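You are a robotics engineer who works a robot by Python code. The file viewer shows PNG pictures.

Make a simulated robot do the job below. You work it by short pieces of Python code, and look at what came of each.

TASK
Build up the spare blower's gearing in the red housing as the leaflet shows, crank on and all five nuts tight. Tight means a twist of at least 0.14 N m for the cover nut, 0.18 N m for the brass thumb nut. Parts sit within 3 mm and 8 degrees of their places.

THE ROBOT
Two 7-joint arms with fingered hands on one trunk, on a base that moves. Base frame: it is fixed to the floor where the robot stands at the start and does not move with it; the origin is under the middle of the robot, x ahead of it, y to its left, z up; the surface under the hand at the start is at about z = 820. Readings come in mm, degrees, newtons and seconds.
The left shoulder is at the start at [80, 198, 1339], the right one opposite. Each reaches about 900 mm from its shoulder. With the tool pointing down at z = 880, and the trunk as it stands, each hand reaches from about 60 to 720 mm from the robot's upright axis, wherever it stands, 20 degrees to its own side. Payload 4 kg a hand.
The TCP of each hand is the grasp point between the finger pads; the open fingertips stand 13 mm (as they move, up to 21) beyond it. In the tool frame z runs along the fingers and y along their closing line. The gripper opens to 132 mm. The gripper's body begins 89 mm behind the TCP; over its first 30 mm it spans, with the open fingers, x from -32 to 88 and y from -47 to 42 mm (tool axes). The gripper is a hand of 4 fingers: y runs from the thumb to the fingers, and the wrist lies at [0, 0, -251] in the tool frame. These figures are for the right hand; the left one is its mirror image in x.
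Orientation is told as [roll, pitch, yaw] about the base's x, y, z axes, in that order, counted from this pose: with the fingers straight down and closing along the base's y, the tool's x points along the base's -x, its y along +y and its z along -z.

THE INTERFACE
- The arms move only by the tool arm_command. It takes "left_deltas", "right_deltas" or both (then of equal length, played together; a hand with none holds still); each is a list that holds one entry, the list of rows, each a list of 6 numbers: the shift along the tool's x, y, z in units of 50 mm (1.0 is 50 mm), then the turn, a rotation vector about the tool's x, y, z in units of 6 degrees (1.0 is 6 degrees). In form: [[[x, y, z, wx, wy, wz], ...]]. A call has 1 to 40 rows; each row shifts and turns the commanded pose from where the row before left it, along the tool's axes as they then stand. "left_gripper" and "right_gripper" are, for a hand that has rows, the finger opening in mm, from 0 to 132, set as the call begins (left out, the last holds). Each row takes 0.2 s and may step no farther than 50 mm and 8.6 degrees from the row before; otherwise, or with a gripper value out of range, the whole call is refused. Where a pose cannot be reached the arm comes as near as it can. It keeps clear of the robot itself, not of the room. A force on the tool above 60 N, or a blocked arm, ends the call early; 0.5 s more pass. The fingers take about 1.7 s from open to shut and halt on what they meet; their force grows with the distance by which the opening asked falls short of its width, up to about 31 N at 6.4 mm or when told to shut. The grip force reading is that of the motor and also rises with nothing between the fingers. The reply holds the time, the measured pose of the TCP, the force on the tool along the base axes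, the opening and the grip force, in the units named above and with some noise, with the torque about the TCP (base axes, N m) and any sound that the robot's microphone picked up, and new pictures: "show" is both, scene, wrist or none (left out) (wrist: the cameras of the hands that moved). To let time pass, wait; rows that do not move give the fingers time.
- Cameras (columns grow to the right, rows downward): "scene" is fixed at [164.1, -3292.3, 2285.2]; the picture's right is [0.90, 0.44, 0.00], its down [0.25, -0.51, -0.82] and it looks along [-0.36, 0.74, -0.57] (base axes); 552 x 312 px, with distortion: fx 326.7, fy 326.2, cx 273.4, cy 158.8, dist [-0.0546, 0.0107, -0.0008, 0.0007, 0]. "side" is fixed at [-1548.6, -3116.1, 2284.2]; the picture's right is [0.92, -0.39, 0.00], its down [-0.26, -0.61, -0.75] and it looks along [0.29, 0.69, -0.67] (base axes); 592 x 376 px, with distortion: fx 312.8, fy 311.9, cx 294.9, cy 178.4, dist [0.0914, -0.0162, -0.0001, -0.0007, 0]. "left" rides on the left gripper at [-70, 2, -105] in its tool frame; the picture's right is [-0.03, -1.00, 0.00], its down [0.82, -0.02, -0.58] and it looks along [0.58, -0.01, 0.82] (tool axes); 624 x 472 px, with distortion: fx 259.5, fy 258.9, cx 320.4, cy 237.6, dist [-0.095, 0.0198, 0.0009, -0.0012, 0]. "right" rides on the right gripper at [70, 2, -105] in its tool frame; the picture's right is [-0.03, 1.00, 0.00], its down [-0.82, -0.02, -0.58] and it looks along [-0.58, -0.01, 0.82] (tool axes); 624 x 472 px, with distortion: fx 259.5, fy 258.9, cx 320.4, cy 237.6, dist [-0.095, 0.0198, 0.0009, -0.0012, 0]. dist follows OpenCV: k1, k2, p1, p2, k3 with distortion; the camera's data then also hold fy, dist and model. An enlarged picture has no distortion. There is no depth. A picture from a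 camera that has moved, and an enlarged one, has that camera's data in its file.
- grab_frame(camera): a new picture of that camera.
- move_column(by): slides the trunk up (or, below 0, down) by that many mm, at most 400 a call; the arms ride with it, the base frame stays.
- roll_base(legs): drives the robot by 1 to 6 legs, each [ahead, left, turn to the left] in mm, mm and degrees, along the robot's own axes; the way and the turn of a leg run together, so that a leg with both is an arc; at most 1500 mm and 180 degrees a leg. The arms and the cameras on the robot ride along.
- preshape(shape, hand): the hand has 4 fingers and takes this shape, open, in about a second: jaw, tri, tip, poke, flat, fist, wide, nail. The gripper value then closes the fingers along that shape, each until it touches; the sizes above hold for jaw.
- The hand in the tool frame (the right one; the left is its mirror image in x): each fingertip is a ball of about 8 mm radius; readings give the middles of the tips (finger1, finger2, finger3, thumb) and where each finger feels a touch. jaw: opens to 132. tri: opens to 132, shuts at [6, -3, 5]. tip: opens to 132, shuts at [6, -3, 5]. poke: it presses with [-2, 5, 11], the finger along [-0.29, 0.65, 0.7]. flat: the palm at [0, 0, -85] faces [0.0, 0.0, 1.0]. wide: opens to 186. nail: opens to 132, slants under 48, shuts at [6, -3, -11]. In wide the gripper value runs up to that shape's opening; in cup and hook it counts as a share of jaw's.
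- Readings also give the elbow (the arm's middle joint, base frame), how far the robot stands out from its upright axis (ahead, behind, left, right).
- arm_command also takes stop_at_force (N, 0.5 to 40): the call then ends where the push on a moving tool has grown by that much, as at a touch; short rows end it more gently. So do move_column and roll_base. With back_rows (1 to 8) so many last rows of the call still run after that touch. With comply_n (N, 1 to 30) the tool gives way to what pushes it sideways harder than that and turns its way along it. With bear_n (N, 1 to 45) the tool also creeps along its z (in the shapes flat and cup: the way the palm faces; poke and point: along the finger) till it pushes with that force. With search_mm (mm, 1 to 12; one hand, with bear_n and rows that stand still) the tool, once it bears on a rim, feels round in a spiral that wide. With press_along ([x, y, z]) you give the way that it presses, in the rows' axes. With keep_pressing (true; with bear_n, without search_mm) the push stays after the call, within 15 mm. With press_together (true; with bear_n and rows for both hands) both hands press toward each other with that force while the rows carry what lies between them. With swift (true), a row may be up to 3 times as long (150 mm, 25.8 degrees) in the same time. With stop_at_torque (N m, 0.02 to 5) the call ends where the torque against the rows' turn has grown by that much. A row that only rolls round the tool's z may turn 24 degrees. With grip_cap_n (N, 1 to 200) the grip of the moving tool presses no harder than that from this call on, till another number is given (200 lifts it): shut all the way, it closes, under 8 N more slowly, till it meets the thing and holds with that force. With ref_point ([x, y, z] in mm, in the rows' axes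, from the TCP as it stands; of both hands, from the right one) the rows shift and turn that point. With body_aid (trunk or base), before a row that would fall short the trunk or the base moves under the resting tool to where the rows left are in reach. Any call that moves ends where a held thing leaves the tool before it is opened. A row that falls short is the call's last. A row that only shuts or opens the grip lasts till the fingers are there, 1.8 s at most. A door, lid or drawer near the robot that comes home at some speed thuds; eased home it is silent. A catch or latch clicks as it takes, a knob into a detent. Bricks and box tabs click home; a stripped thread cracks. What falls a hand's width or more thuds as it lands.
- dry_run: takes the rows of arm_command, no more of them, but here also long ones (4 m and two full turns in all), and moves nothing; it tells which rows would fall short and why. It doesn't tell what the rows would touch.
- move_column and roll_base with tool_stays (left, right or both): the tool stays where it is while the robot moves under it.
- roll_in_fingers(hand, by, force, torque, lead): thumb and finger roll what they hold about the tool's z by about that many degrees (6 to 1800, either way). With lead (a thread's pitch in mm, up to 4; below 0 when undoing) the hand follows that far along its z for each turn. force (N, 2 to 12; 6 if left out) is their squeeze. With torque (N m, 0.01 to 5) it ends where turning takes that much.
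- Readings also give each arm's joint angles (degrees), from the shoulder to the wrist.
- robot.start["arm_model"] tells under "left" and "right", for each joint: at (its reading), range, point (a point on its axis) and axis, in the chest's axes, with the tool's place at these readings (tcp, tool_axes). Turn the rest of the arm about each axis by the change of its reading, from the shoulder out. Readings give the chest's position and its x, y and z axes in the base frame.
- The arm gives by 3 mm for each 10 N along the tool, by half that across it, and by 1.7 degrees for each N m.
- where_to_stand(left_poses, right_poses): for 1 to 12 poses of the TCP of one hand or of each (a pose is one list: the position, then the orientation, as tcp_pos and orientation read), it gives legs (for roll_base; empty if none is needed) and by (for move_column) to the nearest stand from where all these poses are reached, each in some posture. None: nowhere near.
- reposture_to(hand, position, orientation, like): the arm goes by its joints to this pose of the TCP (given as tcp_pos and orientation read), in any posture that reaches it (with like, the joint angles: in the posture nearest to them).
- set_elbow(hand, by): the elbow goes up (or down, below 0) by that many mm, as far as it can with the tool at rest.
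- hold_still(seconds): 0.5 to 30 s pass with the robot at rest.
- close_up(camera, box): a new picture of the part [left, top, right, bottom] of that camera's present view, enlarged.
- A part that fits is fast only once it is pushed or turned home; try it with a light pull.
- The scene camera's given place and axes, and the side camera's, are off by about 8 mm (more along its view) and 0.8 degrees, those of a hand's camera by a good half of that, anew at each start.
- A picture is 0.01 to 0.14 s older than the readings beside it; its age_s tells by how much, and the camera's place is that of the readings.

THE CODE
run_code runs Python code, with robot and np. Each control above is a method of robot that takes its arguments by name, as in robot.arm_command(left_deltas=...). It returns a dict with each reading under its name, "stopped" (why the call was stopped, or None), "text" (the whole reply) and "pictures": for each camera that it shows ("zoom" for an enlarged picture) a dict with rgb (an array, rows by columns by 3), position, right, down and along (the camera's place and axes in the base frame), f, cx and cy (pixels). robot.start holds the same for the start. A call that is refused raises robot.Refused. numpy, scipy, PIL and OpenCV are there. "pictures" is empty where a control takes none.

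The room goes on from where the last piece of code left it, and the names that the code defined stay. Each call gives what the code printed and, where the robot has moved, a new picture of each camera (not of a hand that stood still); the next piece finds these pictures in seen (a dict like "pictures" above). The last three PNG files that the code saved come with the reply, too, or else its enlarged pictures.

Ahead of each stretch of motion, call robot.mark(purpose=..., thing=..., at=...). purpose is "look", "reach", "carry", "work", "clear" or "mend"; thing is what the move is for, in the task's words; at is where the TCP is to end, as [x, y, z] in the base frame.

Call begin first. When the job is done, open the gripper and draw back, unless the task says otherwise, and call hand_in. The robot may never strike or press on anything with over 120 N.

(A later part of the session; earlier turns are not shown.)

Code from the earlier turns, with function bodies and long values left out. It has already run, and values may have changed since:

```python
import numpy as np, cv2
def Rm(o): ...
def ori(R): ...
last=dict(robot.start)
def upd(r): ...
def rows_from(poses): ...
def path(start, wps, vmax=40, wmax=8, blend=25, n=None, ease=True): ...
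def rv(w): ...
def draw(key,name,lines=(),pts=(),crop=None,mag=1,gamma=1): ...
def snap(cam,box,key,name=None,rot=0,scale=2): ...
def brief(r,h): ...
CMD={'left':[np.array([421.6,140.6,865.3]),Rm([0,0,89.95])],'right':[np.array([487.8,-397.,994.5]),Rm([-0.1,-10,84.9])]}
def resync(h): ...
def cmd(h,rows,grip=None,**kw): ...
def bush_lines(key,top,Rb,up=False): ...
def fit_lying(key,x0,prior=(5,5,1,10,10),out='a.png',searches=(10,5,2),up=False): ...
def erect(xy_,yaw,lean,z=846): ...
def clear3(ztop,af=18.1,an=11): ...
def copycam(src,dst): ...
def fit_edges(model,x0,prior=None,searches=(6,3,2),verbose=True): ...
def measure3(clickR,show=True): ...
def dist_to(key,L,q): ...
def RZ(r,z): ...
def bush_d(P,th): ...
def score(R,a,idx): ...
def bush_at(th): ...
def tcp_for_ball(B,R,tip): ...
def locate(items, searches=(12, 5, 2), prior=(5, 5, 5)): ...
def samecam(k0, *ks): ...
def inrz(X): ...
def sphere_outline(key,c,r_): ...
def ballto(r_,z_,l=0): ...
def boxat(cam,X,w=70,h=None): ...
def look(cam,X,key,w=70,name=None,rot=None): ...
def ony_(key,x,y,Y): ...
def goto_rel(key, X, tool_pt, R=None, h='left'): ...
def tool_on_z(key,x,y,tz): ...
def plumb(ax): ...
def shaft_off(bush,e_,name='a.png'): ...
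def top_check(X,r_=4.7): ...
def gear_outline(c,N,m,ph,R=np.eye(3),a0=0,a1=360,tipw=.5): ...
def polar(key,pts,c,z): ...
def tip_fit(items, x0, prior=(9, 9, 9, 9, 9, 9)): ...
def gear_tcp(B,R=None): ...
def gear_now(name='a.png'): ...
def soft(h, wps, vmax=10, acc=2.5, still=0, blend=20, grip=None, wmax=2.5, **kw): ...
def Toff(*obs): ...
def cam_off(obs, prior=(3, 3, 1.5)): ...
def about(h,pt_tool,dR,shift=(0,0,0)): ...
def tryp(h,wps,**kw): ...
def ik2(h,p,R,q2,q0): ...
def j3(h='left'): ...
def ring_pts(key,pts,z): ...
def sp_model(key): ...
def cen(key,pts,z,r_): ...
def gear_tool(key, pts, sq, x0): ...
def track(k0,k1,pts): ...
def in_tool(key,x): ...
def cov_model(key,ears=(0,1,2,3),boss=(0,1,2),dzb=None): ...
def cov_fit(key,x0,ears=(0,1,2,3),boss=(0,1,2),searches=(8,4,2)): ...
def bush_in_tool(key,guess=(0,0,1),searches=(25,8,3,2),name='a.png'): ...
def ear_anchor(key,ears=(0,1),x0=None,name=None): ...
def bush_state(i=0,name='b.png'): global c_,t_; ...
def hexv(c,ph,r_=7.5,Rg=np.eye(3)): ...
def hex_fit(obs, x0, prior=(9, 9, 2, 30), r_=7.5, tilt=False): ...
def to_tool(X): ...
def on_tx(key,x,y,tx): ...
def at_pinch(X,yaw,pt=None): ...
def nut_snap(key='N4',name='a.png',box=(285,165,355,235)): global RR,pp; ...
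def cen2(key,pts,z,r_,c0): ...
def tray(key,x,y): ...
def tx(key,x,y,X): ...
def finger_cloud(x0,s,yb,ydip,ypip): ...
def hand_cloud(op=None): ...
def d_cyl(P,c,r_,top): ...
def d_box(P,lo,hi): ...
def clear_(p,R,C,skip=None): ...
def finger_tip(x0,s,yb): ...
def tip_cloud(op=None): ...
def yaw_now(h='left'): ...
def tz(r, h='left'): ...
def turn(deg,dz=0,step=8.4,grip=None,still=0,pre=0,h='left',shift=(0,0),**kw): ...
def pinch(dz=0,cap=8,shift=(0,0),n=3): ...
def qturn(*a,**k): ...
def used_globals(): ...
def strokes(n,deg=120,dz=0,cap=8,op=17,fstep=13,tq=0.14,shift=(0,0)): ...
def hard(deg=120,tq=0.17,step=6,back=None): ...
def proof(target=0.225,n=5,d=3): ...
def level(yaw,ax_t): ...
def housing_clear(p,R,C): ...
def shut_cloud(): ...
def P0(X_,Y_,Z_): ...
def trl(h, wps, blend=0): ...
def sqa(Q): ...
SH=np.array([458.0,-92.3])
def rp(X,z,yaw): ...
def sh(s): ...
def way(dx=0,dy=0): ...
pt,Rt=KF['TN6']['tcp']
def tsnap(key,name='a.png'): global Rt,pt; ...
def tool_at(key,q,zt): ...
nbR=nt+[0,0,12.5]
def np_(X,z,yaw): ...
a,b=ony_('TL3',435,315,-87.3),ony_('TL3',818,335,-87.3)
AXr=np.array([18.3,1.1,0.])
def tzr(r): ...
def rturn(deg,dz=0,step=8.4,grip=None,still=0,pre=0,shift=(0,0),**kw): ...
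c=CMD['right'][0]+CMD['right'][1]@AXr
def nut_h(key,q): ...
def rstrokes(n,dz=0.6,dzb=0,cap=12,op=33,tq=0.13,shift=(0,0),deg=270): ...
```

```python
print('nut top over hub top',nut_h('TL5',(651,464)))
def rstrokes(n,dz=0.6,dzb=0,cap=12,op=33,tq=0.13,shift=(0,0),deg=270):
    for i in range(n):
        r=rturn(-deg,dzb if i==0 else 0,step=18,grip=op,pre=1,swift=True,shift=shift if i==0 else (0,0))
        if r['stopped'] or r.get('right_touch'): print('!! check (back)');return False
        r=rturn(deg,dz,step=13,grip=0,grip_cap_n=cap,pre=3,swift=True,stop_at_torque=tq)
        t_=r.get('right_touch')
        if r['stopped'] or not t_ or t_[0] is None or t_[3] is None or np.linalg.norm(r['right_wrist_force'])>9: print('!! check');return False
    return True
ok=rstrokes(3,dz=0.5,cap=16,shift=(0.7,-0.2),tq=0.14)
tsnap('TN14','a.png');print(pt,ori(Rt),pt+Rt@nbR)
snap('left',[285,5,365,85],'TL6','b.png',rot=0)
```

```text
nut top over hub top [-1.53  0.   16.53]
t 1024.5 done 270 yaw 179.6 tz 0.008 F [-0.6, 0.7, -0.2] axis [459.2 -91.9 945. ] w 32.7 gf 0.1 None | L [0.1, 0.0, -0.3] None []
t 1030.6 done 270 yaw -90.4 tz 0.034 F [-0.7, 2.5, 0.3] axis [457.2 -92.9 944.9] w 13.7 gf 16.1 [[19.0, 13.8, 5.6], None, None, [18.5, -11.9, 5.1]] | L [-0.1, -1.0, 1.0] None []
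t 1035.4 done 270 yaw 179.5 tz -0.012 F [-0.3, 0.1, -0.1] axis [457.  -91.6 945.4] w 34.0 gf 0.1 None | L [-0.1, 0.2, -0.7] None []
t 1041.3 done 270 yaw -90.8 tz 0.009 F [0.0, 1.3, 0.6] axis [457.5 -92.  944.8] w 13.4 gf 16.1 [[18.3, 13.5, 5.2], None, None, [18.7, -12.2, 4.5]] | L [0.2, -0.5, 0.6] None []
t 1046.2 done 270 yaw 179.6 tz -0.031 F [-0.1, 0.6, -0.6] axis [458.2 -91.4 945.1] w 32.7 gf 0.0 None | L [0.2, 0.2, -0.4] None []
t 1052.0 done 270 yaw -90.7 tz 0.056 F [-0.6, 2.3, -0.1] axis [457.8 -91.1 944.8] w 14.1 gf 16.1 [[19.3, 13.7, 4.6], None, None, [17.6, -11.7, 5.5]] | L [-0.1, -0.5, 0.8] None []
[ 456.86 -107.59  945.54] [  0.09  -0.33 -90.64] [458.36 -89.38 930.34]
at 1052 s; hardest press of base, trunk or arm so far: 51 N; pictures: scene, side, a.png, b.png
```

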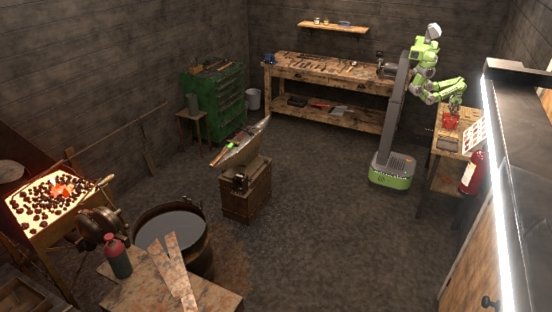

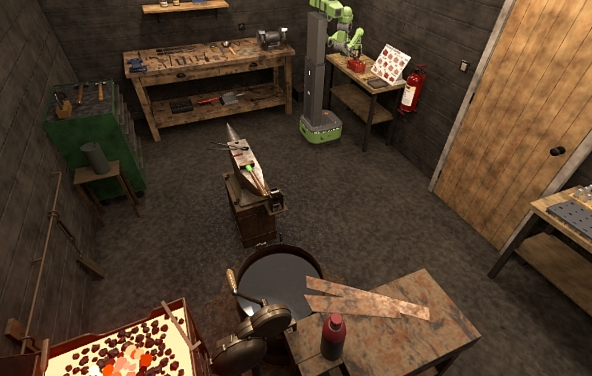

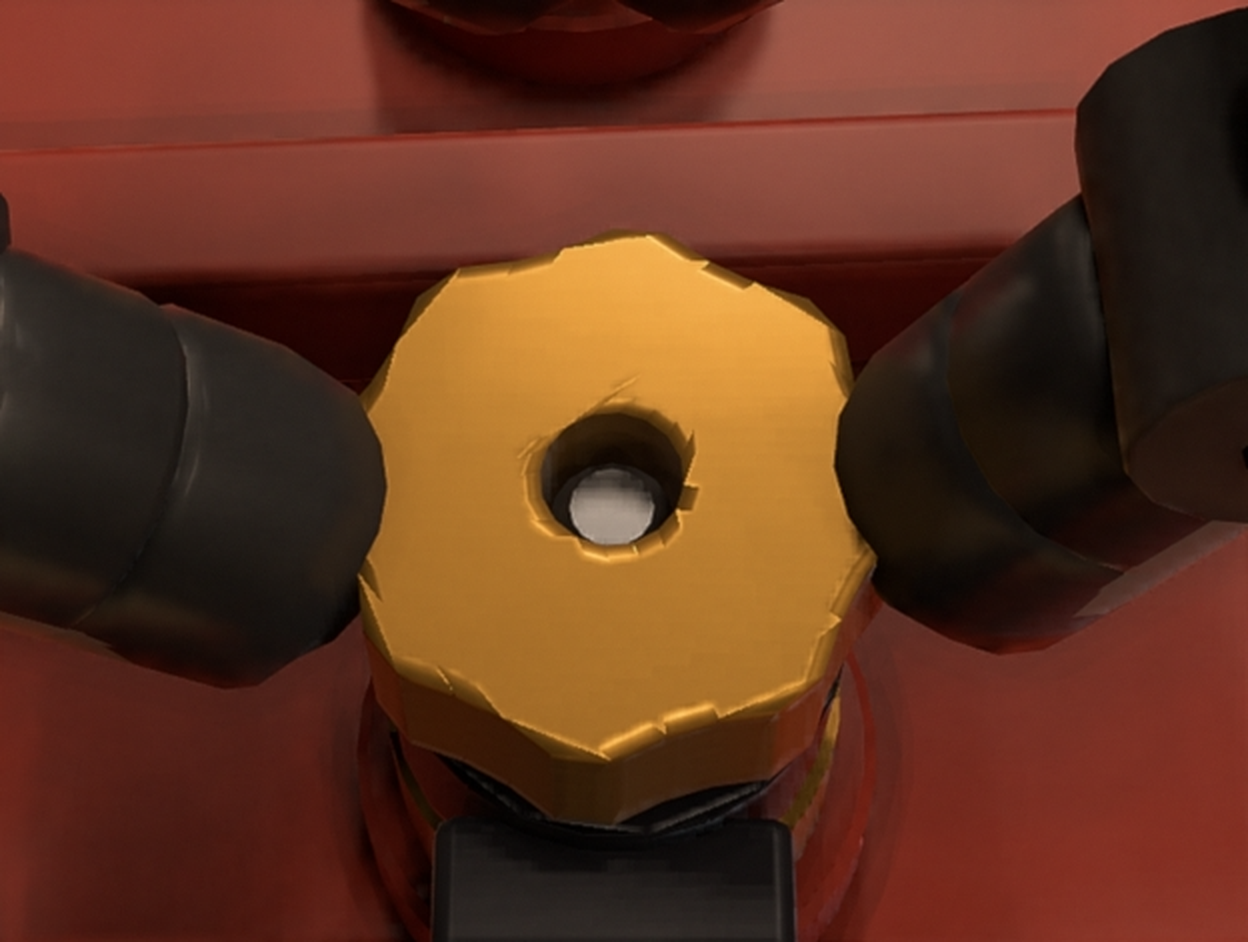

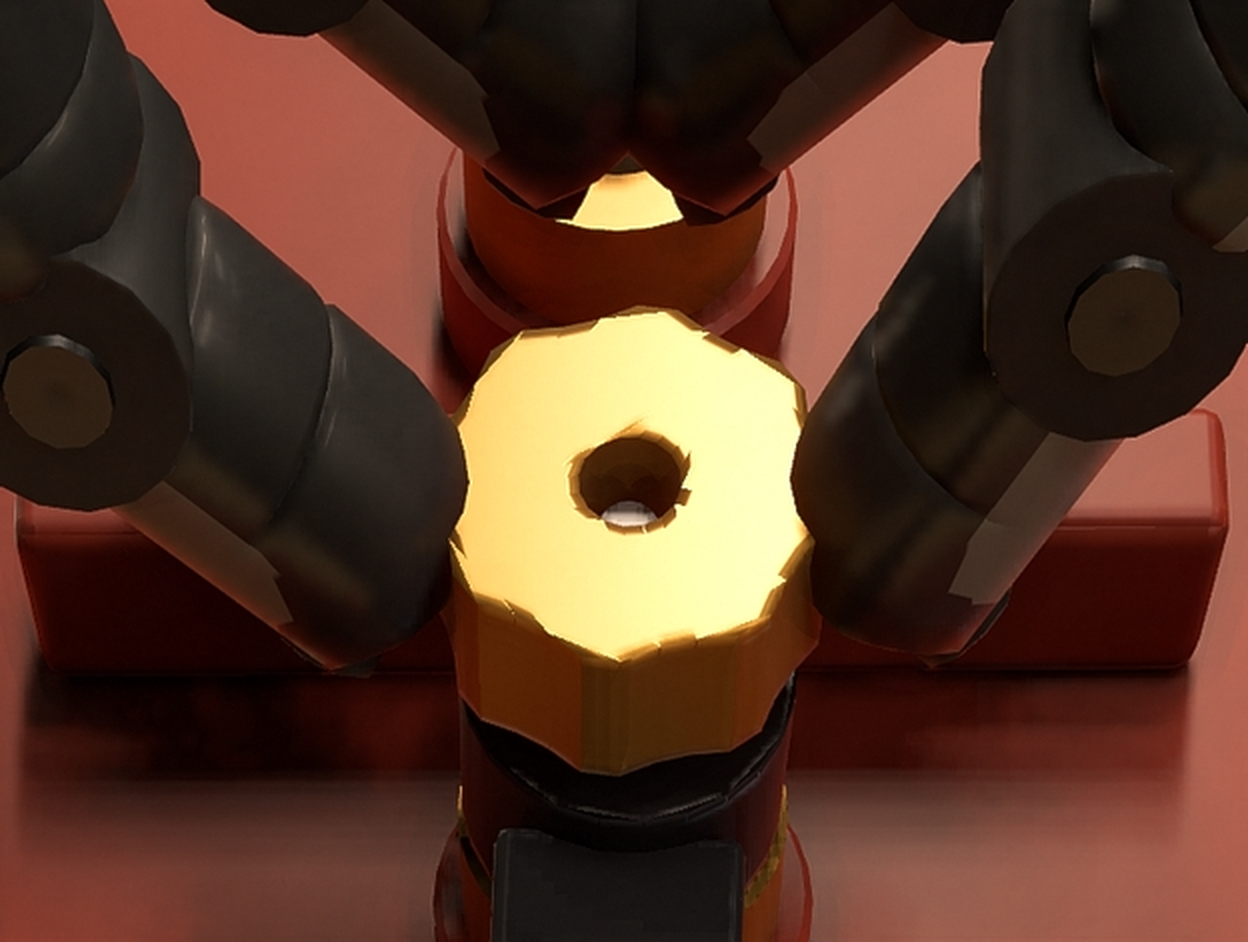

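```python
r=rturn(-270,2.5,step=18,grip=33,pre=1,swift=True,shift=(0,0.6))
assert not r['stopped'] and not r.get('right_touch')
r=rturn(270,0.4,step=8.4,grip=0,grip_cap_n=24,pre=3,stop_at_torque=0.18)
tsnap('TN15','a.png');print(pt,ori(Rt),pt+Rt@nbR)
snap('left',[285,5,365,85],'TL7','b.png',rot=0)
```

```text
t 1056.6 done 270 yaw 179.3 tz 0.012 F [1.1, -0.2, 0.2] axis [456.1 -92.5 942.6] w 34.0 gf 0.0 None | L [-0.7, 0.2, -0.1] None []
t 1064.9 done 270 yaw -90.6 tz 0.063 F [0.8, 1.2, 0.3] axis [457.3 -91.7 941.1] w 14.1 gf 24.3 [[18.4, 13.2, 4.5], None, None, [17.3, -13.4, 4.2]] | L [0.2, 0.6, 0.1] None []
[ 457.48 -106.73  942.4 ] [ -0.04  -0.13 -90.42] [458.87 -88.46 927.26]
at 1065 s; hardest press of base, trunk or arm so far: 51 N; pictures: scene, right, side, a.png, b.png
```

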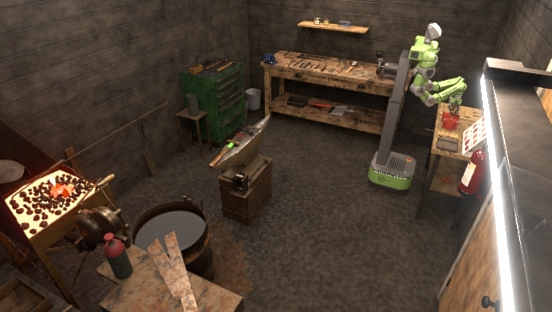

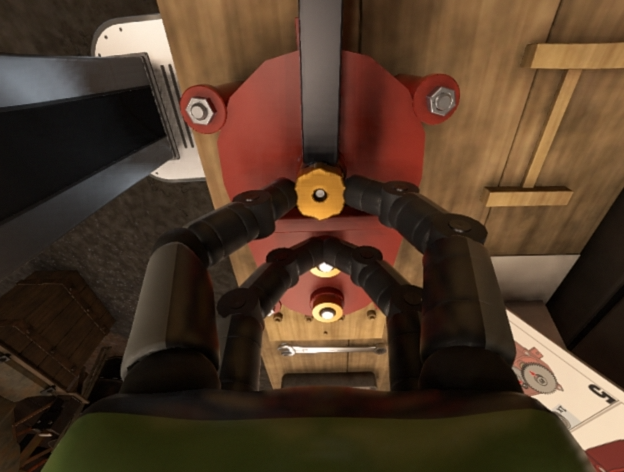

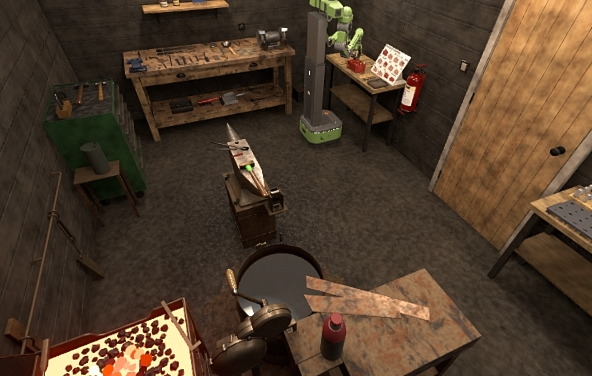

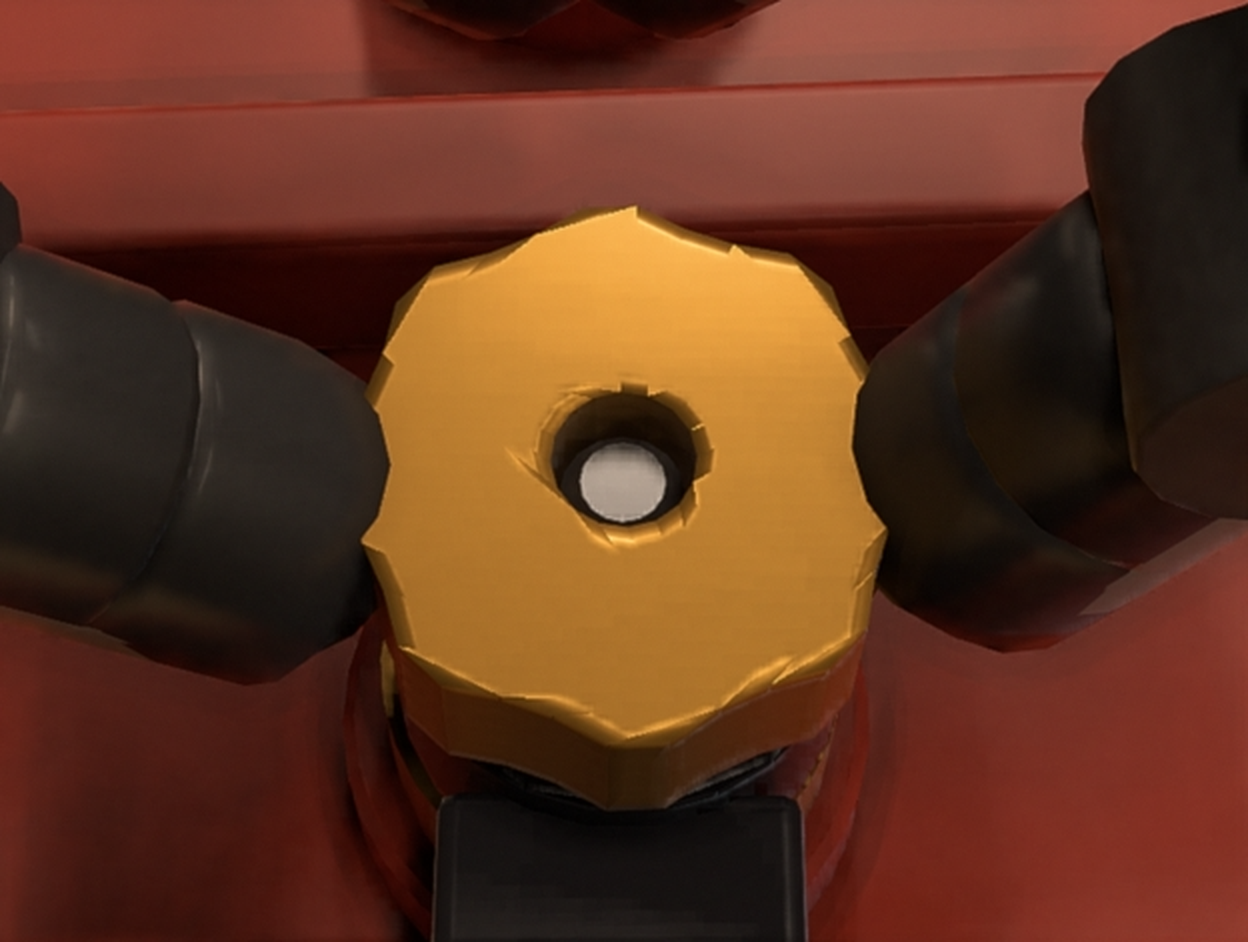

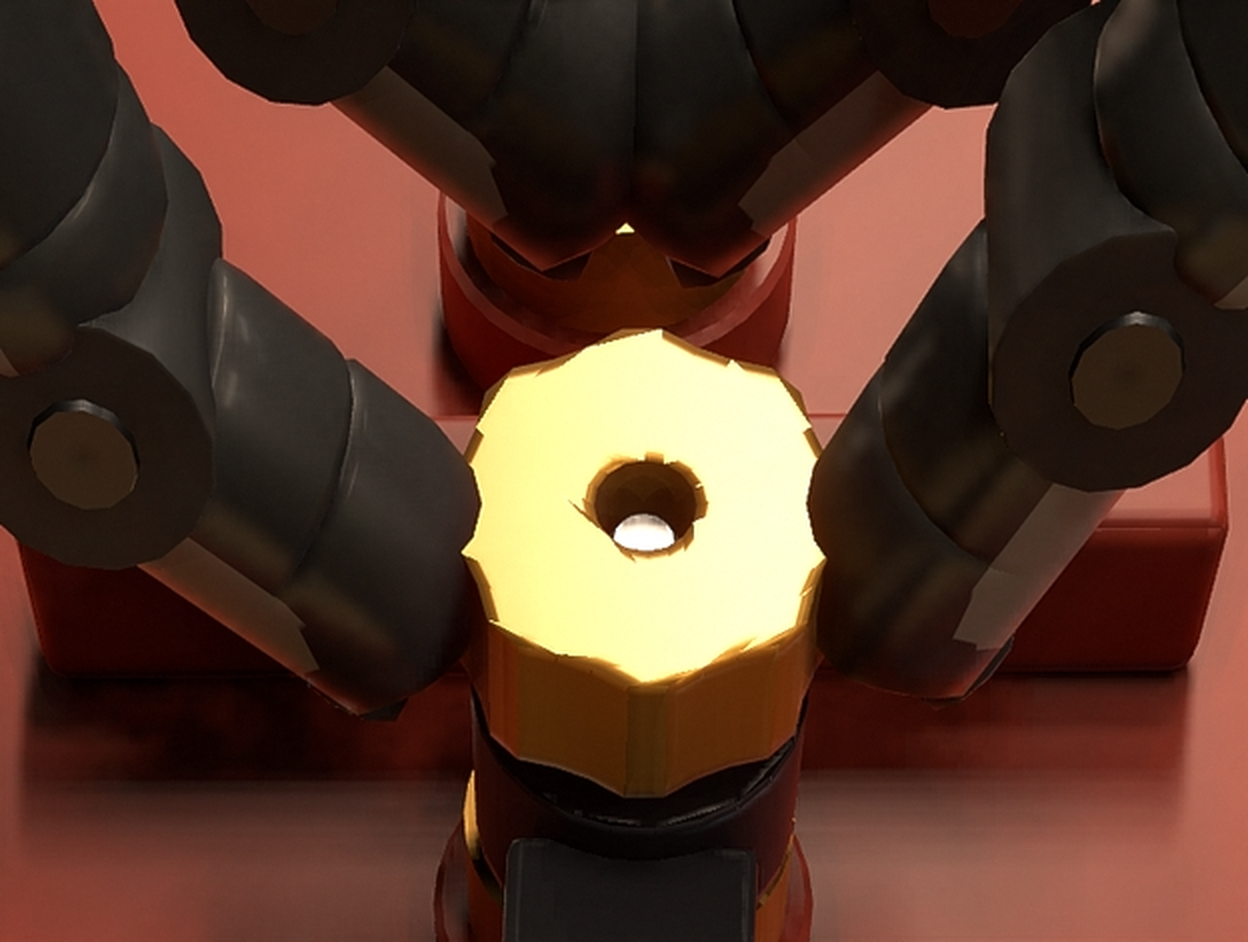

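```python
r=rturn(-250,0.0,step=18,grip=33,pre=1,swift=True)
assert not r['stopped'] and not r.get('right_touch')
r=rturn(252,0.4,step=7,grip=0,grip_cap_n=200,pre=3,stop_at_torque=0.2)
tsnap('TN16','a.png');print(pt,ori(Rt),pt+Rt@nbR)
snap('left',[285,5,365,85],'TL8','b.png',rot=0)
```

```text
t 1069.4 done 250 yaw 159.6 tz -0.023 F [0.0, 0.2, 0.2] axis [456.4 -91.6 941.6] w 32.7 gf 0.1 None | L [1.5, 0.3, 0.3] None []
t 1074.6 done 96 yaw 64.1 tz 0.225 F [-0.9, 1.2, -0.2] axis [456.9 -91.2 941.3] w 14.1 gf 31.2 [[18.2, 13.9, 5.5], None, None, [17.9, -11.7, 4.1]] | L [0.7, -1.0, 0.5] stopped in row 18 (right hand): the torque grew by the amount asked; the commanded pose is now the measured one []
[465.94 -75.01 941.17] [ 0.07 -0.44 64.22] [456.86 -90.83 925.93]
at 1075 s; hardest press of base, trunk or arm so far: 51 N; pictures: scene, right, side, a.png, b.png
```

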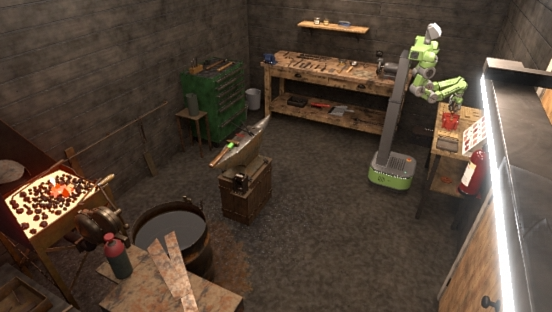

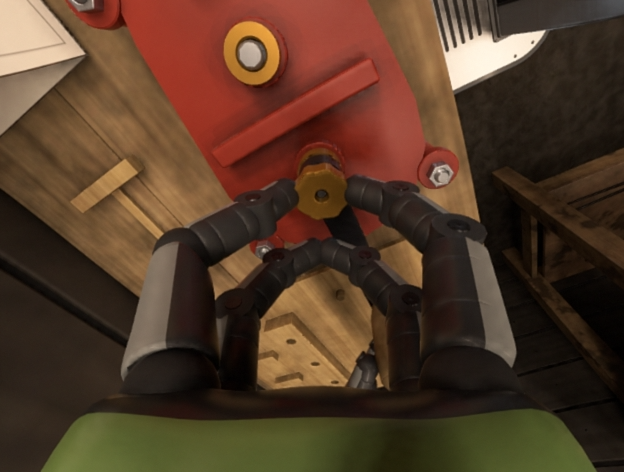

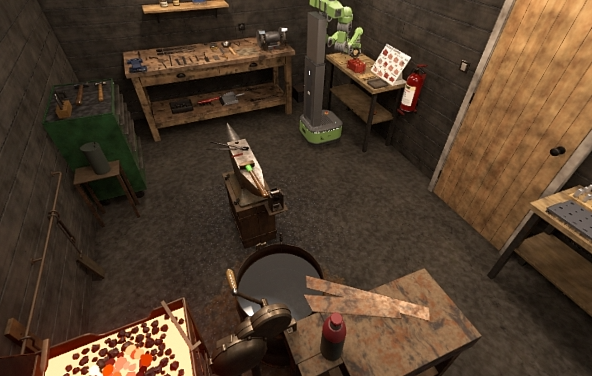

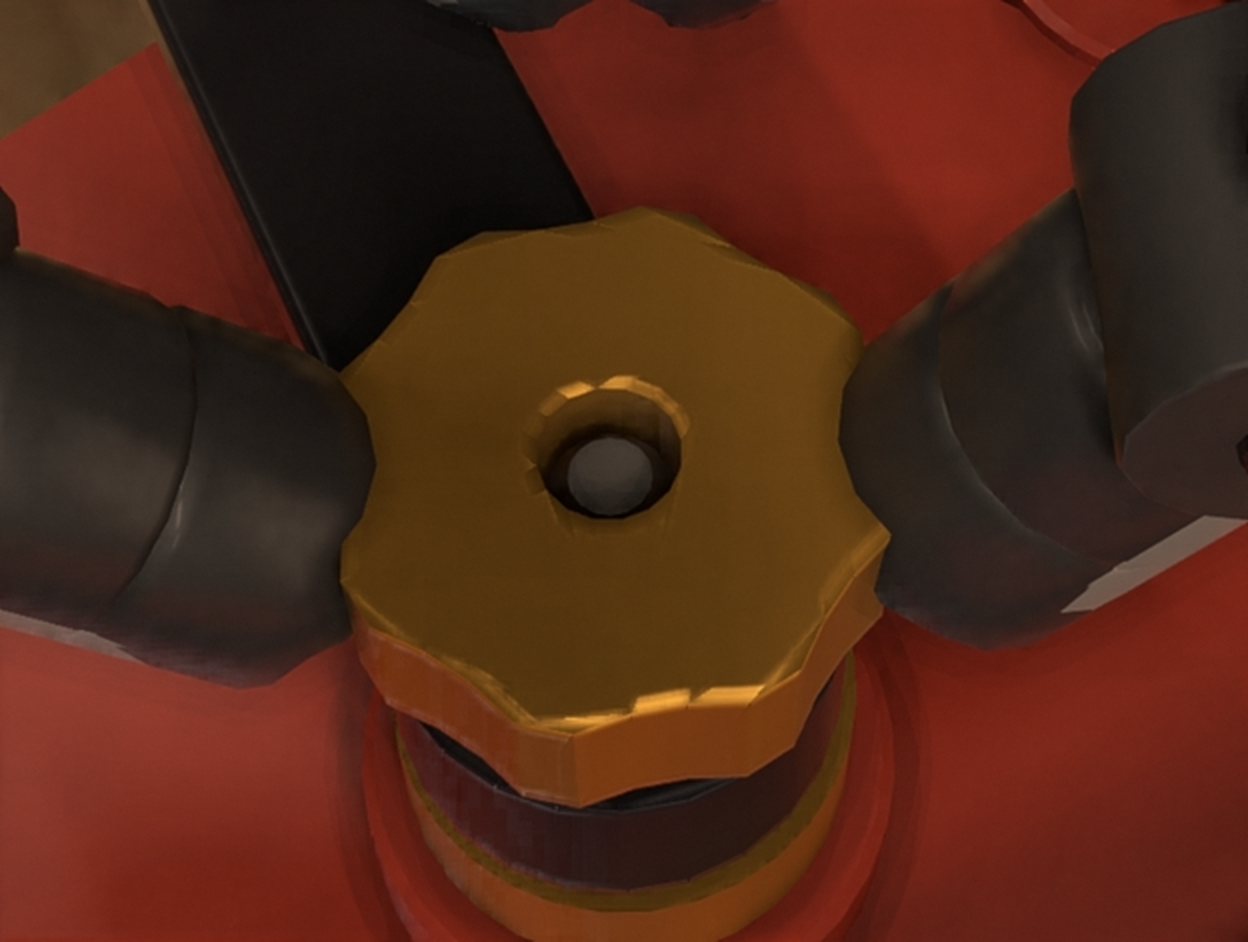

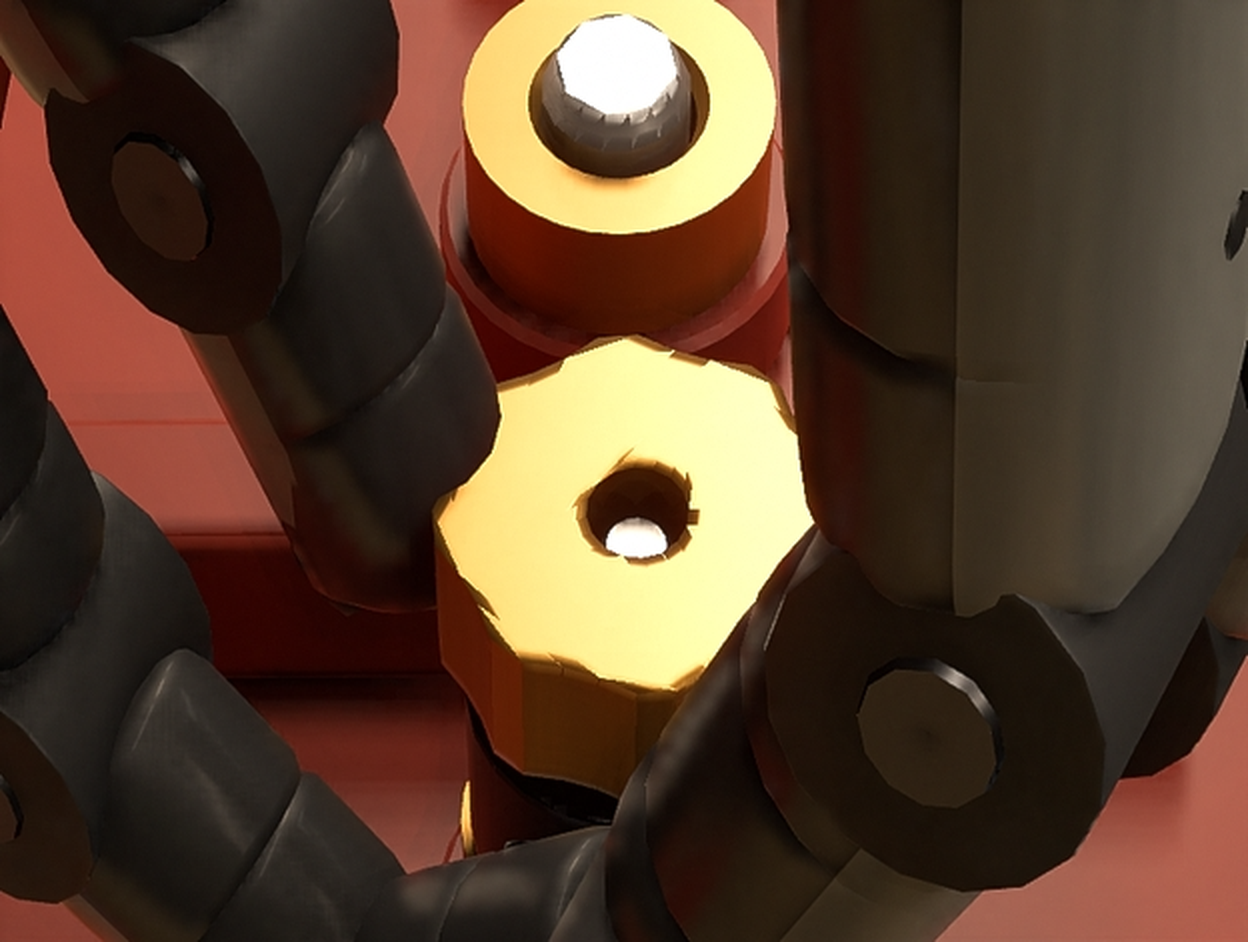

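```python
def read(s=0.6):
    r=upd(robot.hold_still(seconds=s));F=np.array(r['right_mean force']);d=CMD['right'][1]@AXr
    t_=r['right_ft_torque'][2]-np.cross(d/1000,F)[2]
    print('   still: tz %.3f'%t_,'R',r['right_mean force'],'L',r['left_mean force'],r.get('left_touch'));return t_
for i in range(4):
    r=rturn(4,0,step=2);a=tzr(r)
    if a>0.25:
        b=read()
        if (a+b)/2>0.26: break
tsnap('TN17','a.png');print(pt,ori(Rt),pt+Rt@nbR)
snap('left',[200,10,440,300],'TL9','b.png',rot=0)
```

```text
t 1075.5 done 4 yaw 60.1 tz 0.295 F [-1.3, 0.5, 0.1] axis [457.3 -91.3 941.8] w 14.1 gf 31.0 [[17.7, 13.9, 5.0], None, None, [18.3, -12.2, 3.9]] | L [1.1, -1.5, 0.9] None []
   still: tz 0.230 R [-1.12, 1.24, -0.07] L [1.86, -0.62, 0.85] [[-17.8, 14.4, 4.6], None, None, None]
[467.48 -76.62 941.71] [ 0.01 -0.39 60.08] [457.29 -91.77 926.49]
at 1076 s; hardest press of base, trunk or arm so far: 51 N; pictures: scene, right, side, a.png, b.png
```

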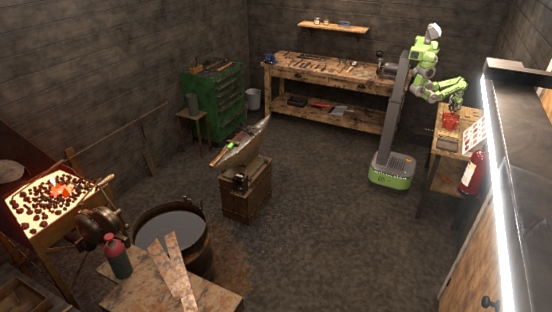

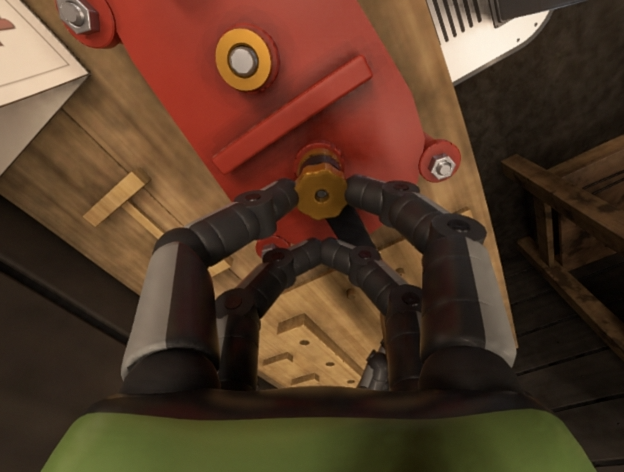

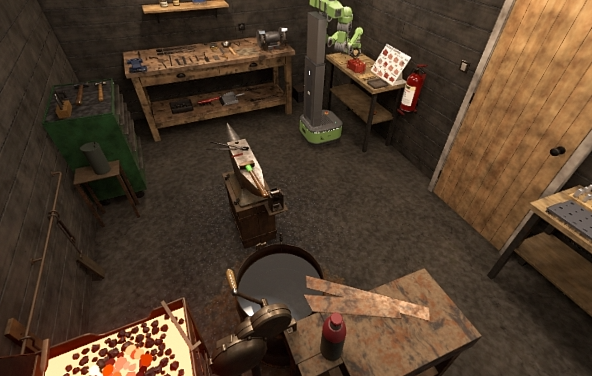

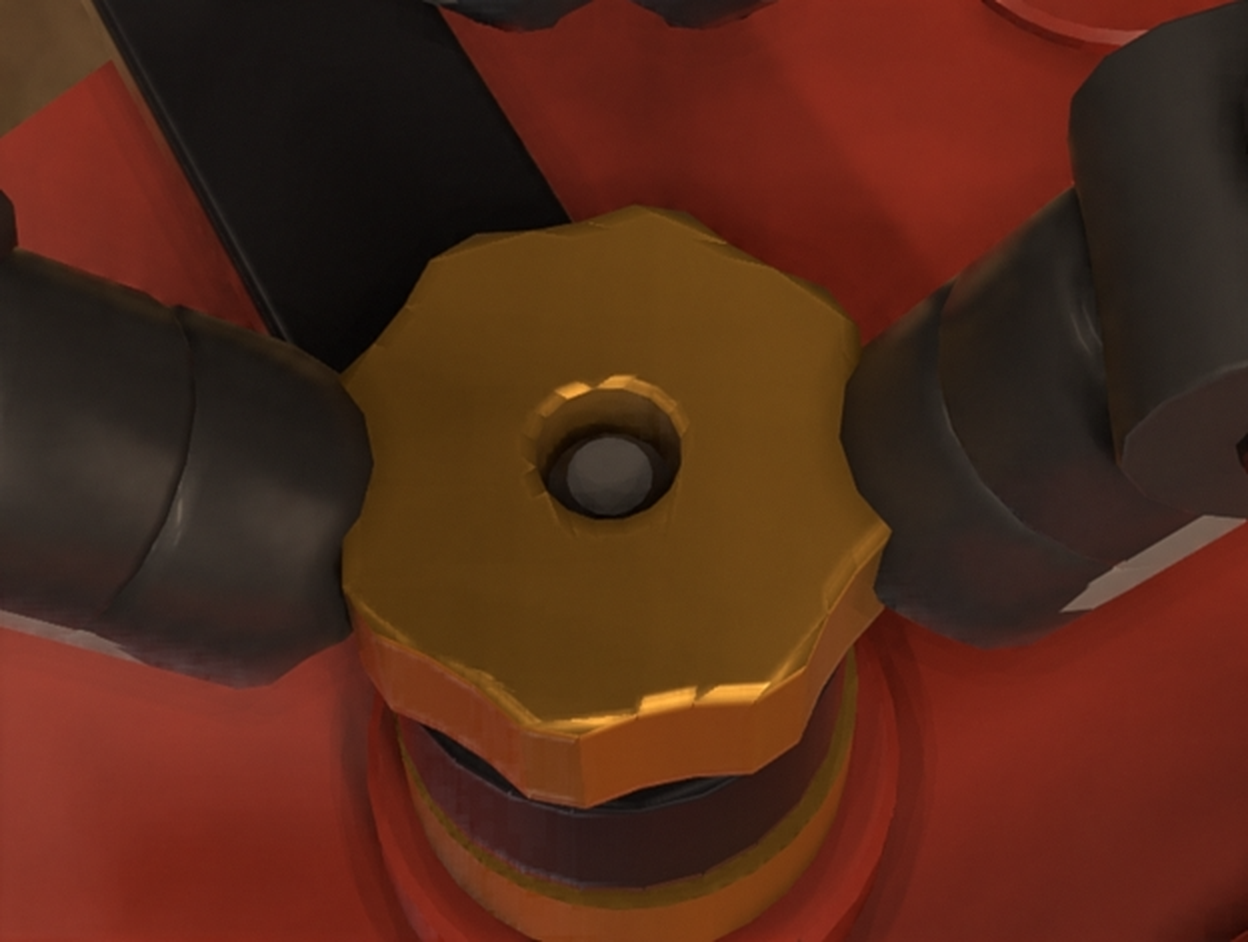

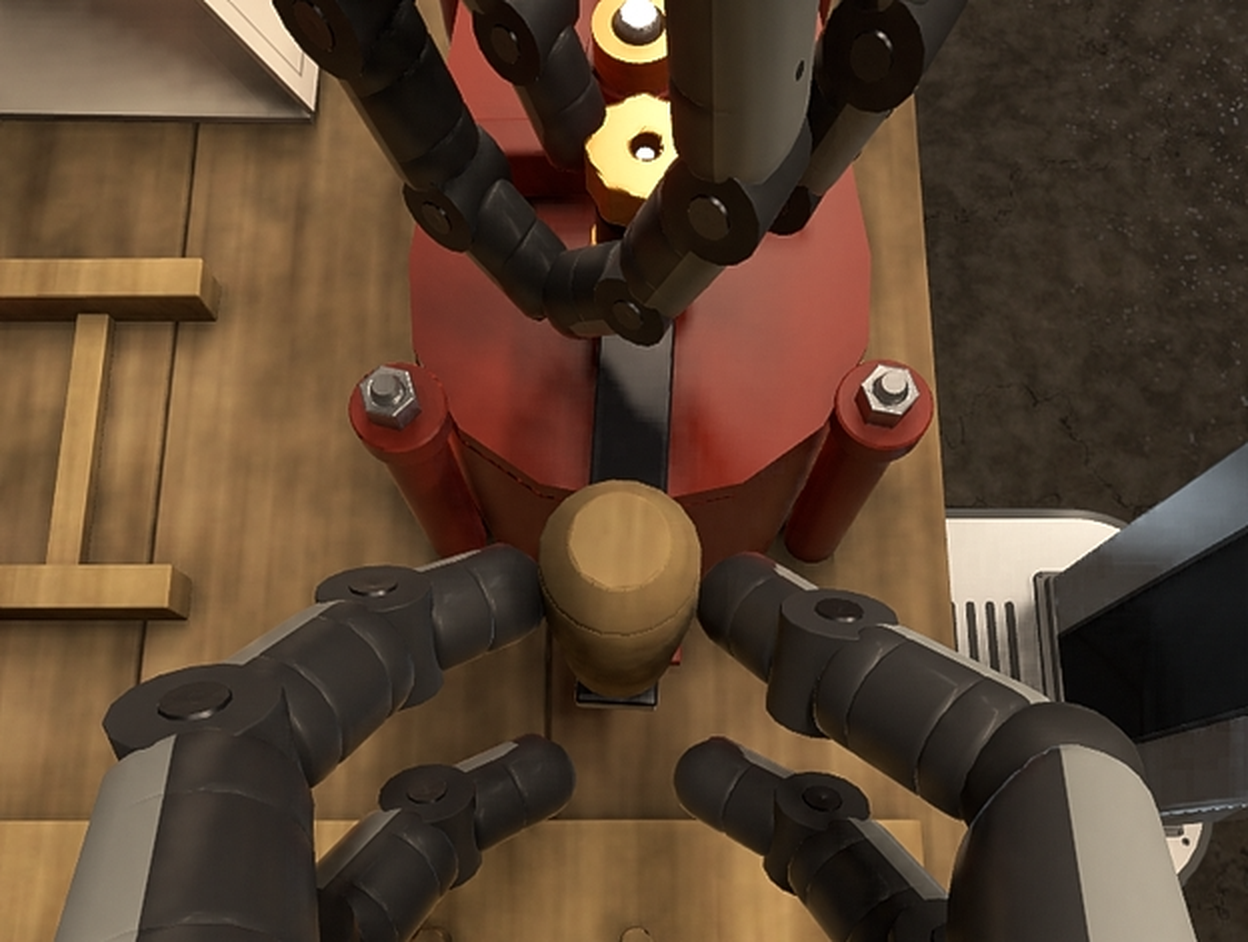

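```python
r=rturn(8,0,step=2);b=read(1.0)
tsnap('TN18','a.png');print(pt,ori(Rt),pt+Rt@nbR)
```

```text
t 1077.4 done 8 yaw 52.3 tz 0.323 F [-0.8, 1.0, 0.5] axis [456.2 -90.7 941.4] w 14.1 gf 31.2 [[18.7, 14.1, 4.5], None, None, [18.1, -11.6, 4.1]] | L [1.7, -1.2, 0.2] None []
   still: tz 0.302 R [-1.38, 1.04, 0.12] L [2.13, -1.04, 0.28] [[-18.4, 14.9, 5.5], None, None, None]
[467.75 -79.07 941.99] [-0.03 -0.2  52.33] [455.59 -92.76 926.83]
at 1078 s; hardest press of base, trunk or arm so far: 51 N; pictures: scene, right, side, a.png
```

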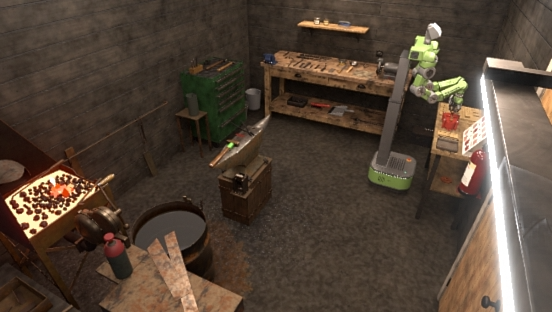

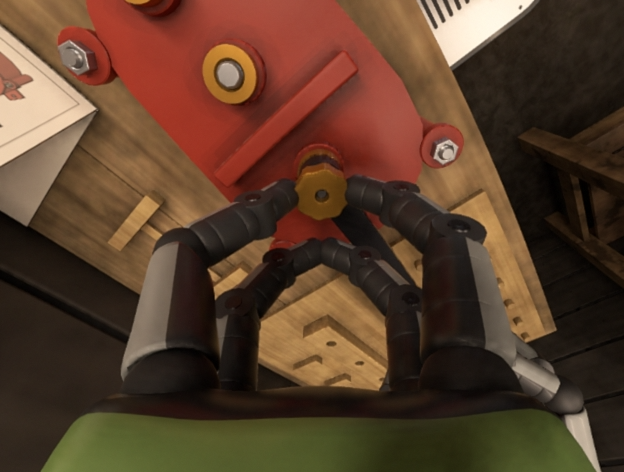

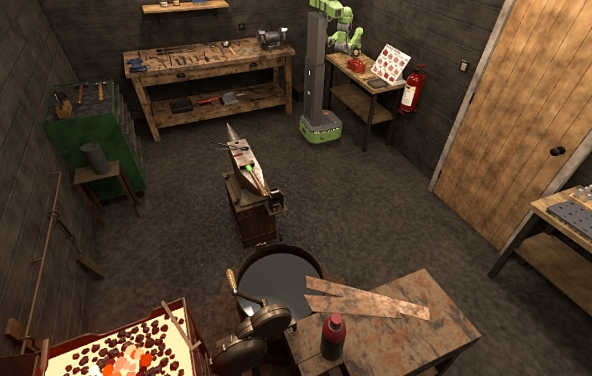

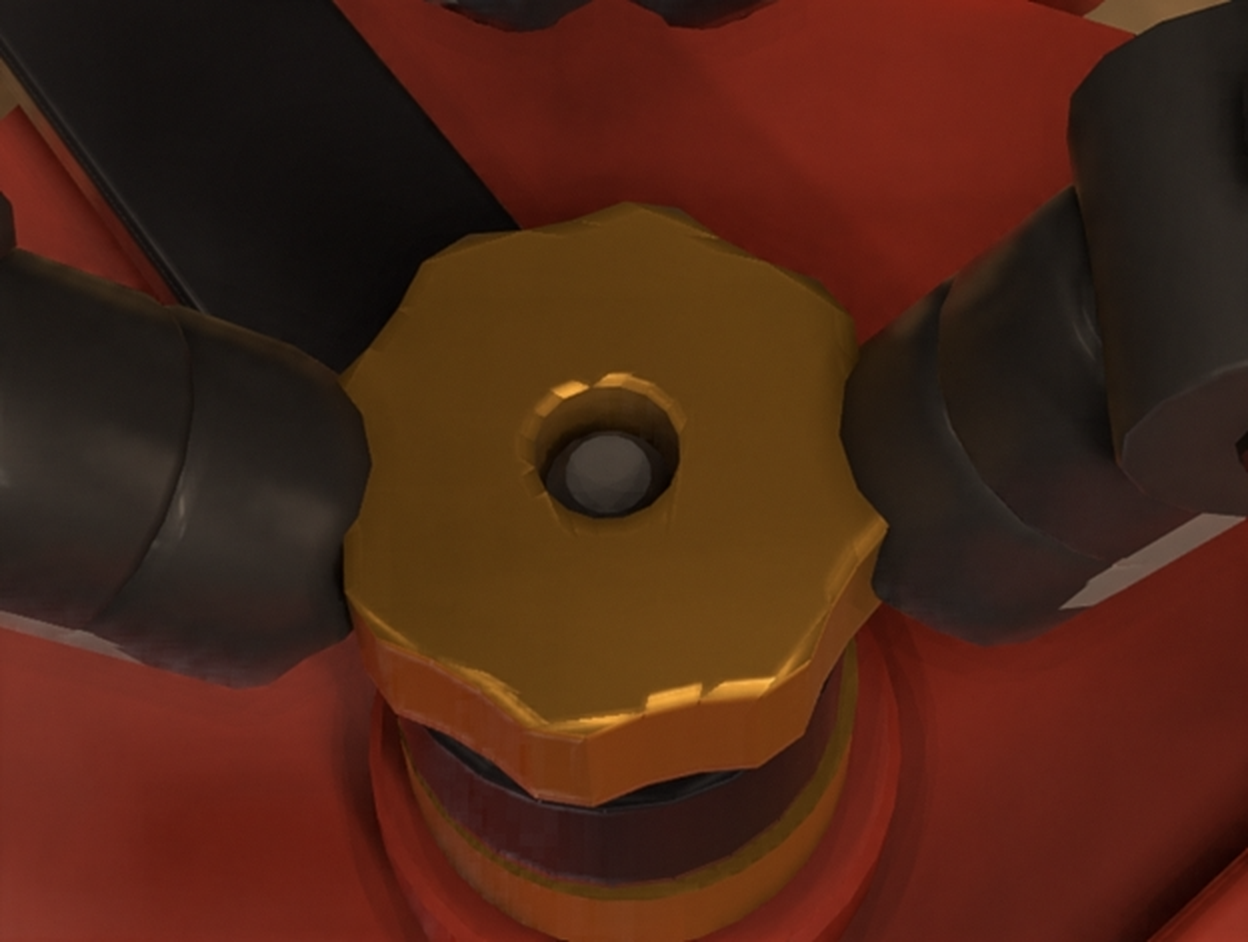

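```python
pr=CMD['right'][0].copy();pl,Rl=CMD['left'][0].copy(),CMD['left'][1].copy()
WR=[(pr+[0,0,30],None),([490,-230,1040],[0,0,75])]
WL=[(pl-Rl[:,2]*45,None),([510,105,1050],rv([-40,0,0])@Rm([0,0,262]))]
print(sh(trl('right',WR)),'|',sh(trl('right',[WR[0],([460,-260,1040],[0,0,75])])))
print(sh(trl('left',WL)),'|',sh(trl('left',[WL[0],([480,135,1050],rv([-40,0,0])@Rm([0,0,262]))])))
n=10
rr=rows_from(path(CMD['right'],WR,30,8,16,n=n));rl=rows_from(path(CMD['left'],WL,30,8,16,n=n))
print(robot.dry_run(left_deltas=[rl],right_deltas=[rr])['text'].split('\n')[0])
```

```text
row 2 (row 2: joint 3, 6 at its end (1 is at the shoulder); short by 23.0 mm and 3.0 degrees; the last pose is in reach with the trunk moved by 50.0 mm; with body_aid the robot looks for a place from  | row 2 (row 2: joint 3, 6 at its end (1 is at the shoulder); short by 51.0 mm and 6.0 degrees; the last pose is in reach with the trunk moved by 50.0 mm; with body_aid the robot looks for a place from 
left hand would fall short: row 2 (row 2: joint 3, 6 at its end (1 is at the shoulder); short by 39.0 mm and 4.0 degrees; the last pose is in reach with the trunk moved by 50.0 mm; with body_aid the r | left hand would fall short: row 2 (row 2: joint 3, 6 at its end (1 is at the shoulder); short by 67.0 mm and 6.0 degrees; the last pose is in reach with the trunk moved by 50.0 mm; with body_aid the r
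left hand would fall short: row 8, 9 (row 8: joint 3, 6 at its end (1 is at the shoulder); short by 17.0 mm and 1.0 degrees; the last pose is in reach with the trunk moved by 50.0 mm; with body_aid the robot looks for a place from which the rows are in reach)
at 1078 s; hardest press of base, trunk or arm so far: 51 N; pictures: scene, side
```

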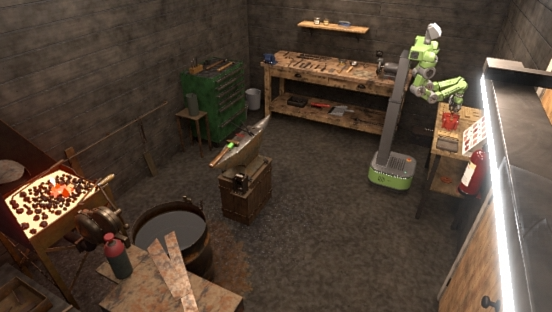

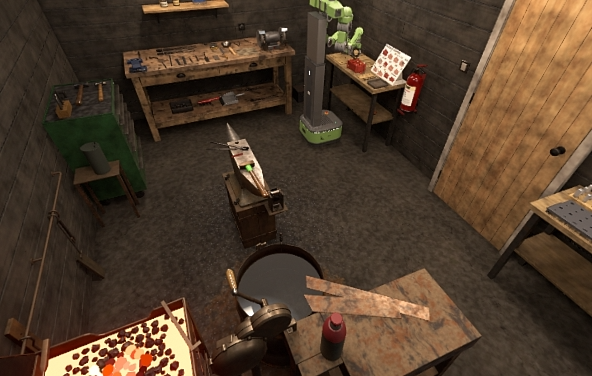

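```python
print(last['trunk travel left (down, up)'])
assert last['trunk travel left (down, up)'][1]>=140
robot.mark(purpose='clear',thing='brass thumb nut and crank',at=[468,-79,1082])
r=cmd('right',[[0.]*6],grip=48)
r=cmd('left',[[0.]*6],grip=56)
print(r.get('left_touch'),r.get('right_touch'))
r=upd(robot.move_column(by=140));brief(r,'left');brief(r,'right');resync('left');resync('right')
look('right',[458,-110,915],'F1',190,'a.png')
look('left',[458,-80,925],'F2',170,'b.png')
```

```text
[-763.0, 77.0]
Traceback (most recent call last):
  File "code358", line 2, in <module>
    assert last['trunk travel left (down, up)'][1]>=140
           ^^^^^^^^^^^^^^^^^^^^^^^^^^^^^^^^^^^^^^^^^^^^
AssertionError
at 1078 s; hardest press of base, trunk or arm so far: 51 N; pictures: none, as the robot has not moved
```

```python
WR=[(pr+[0,0,32],None),([510,-250,1015],[0,0,75])]
WL=[(pl-Rl[:,2]*42,None),([545,130,1015],rv([-40,0,0])@Rm([0,0,258]))]
n=10
rr=rows_from(path(CMD['right'],WR,30,8,16,n=n));rl=rows_from(path(CMD['left'],WL,30,8,16,n=n))
t_=robot.dry_run(left_deltas=[rl],right_deltas=[rr])['text'].split('\n')[0];print(t_)
print('margins',sh(trl('right',[WR[0],([485,-275,1005],[0,0,75])])),'|',sh(trl('left',[WL[0],([520,155,1005],WL[1][1])])))
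```

```text
every row is in reach
margins every row is in reach | every row is in reach
at 1078 s; hardest press of base, trunk or arm so far: 51 N; pictures: scene, side
```

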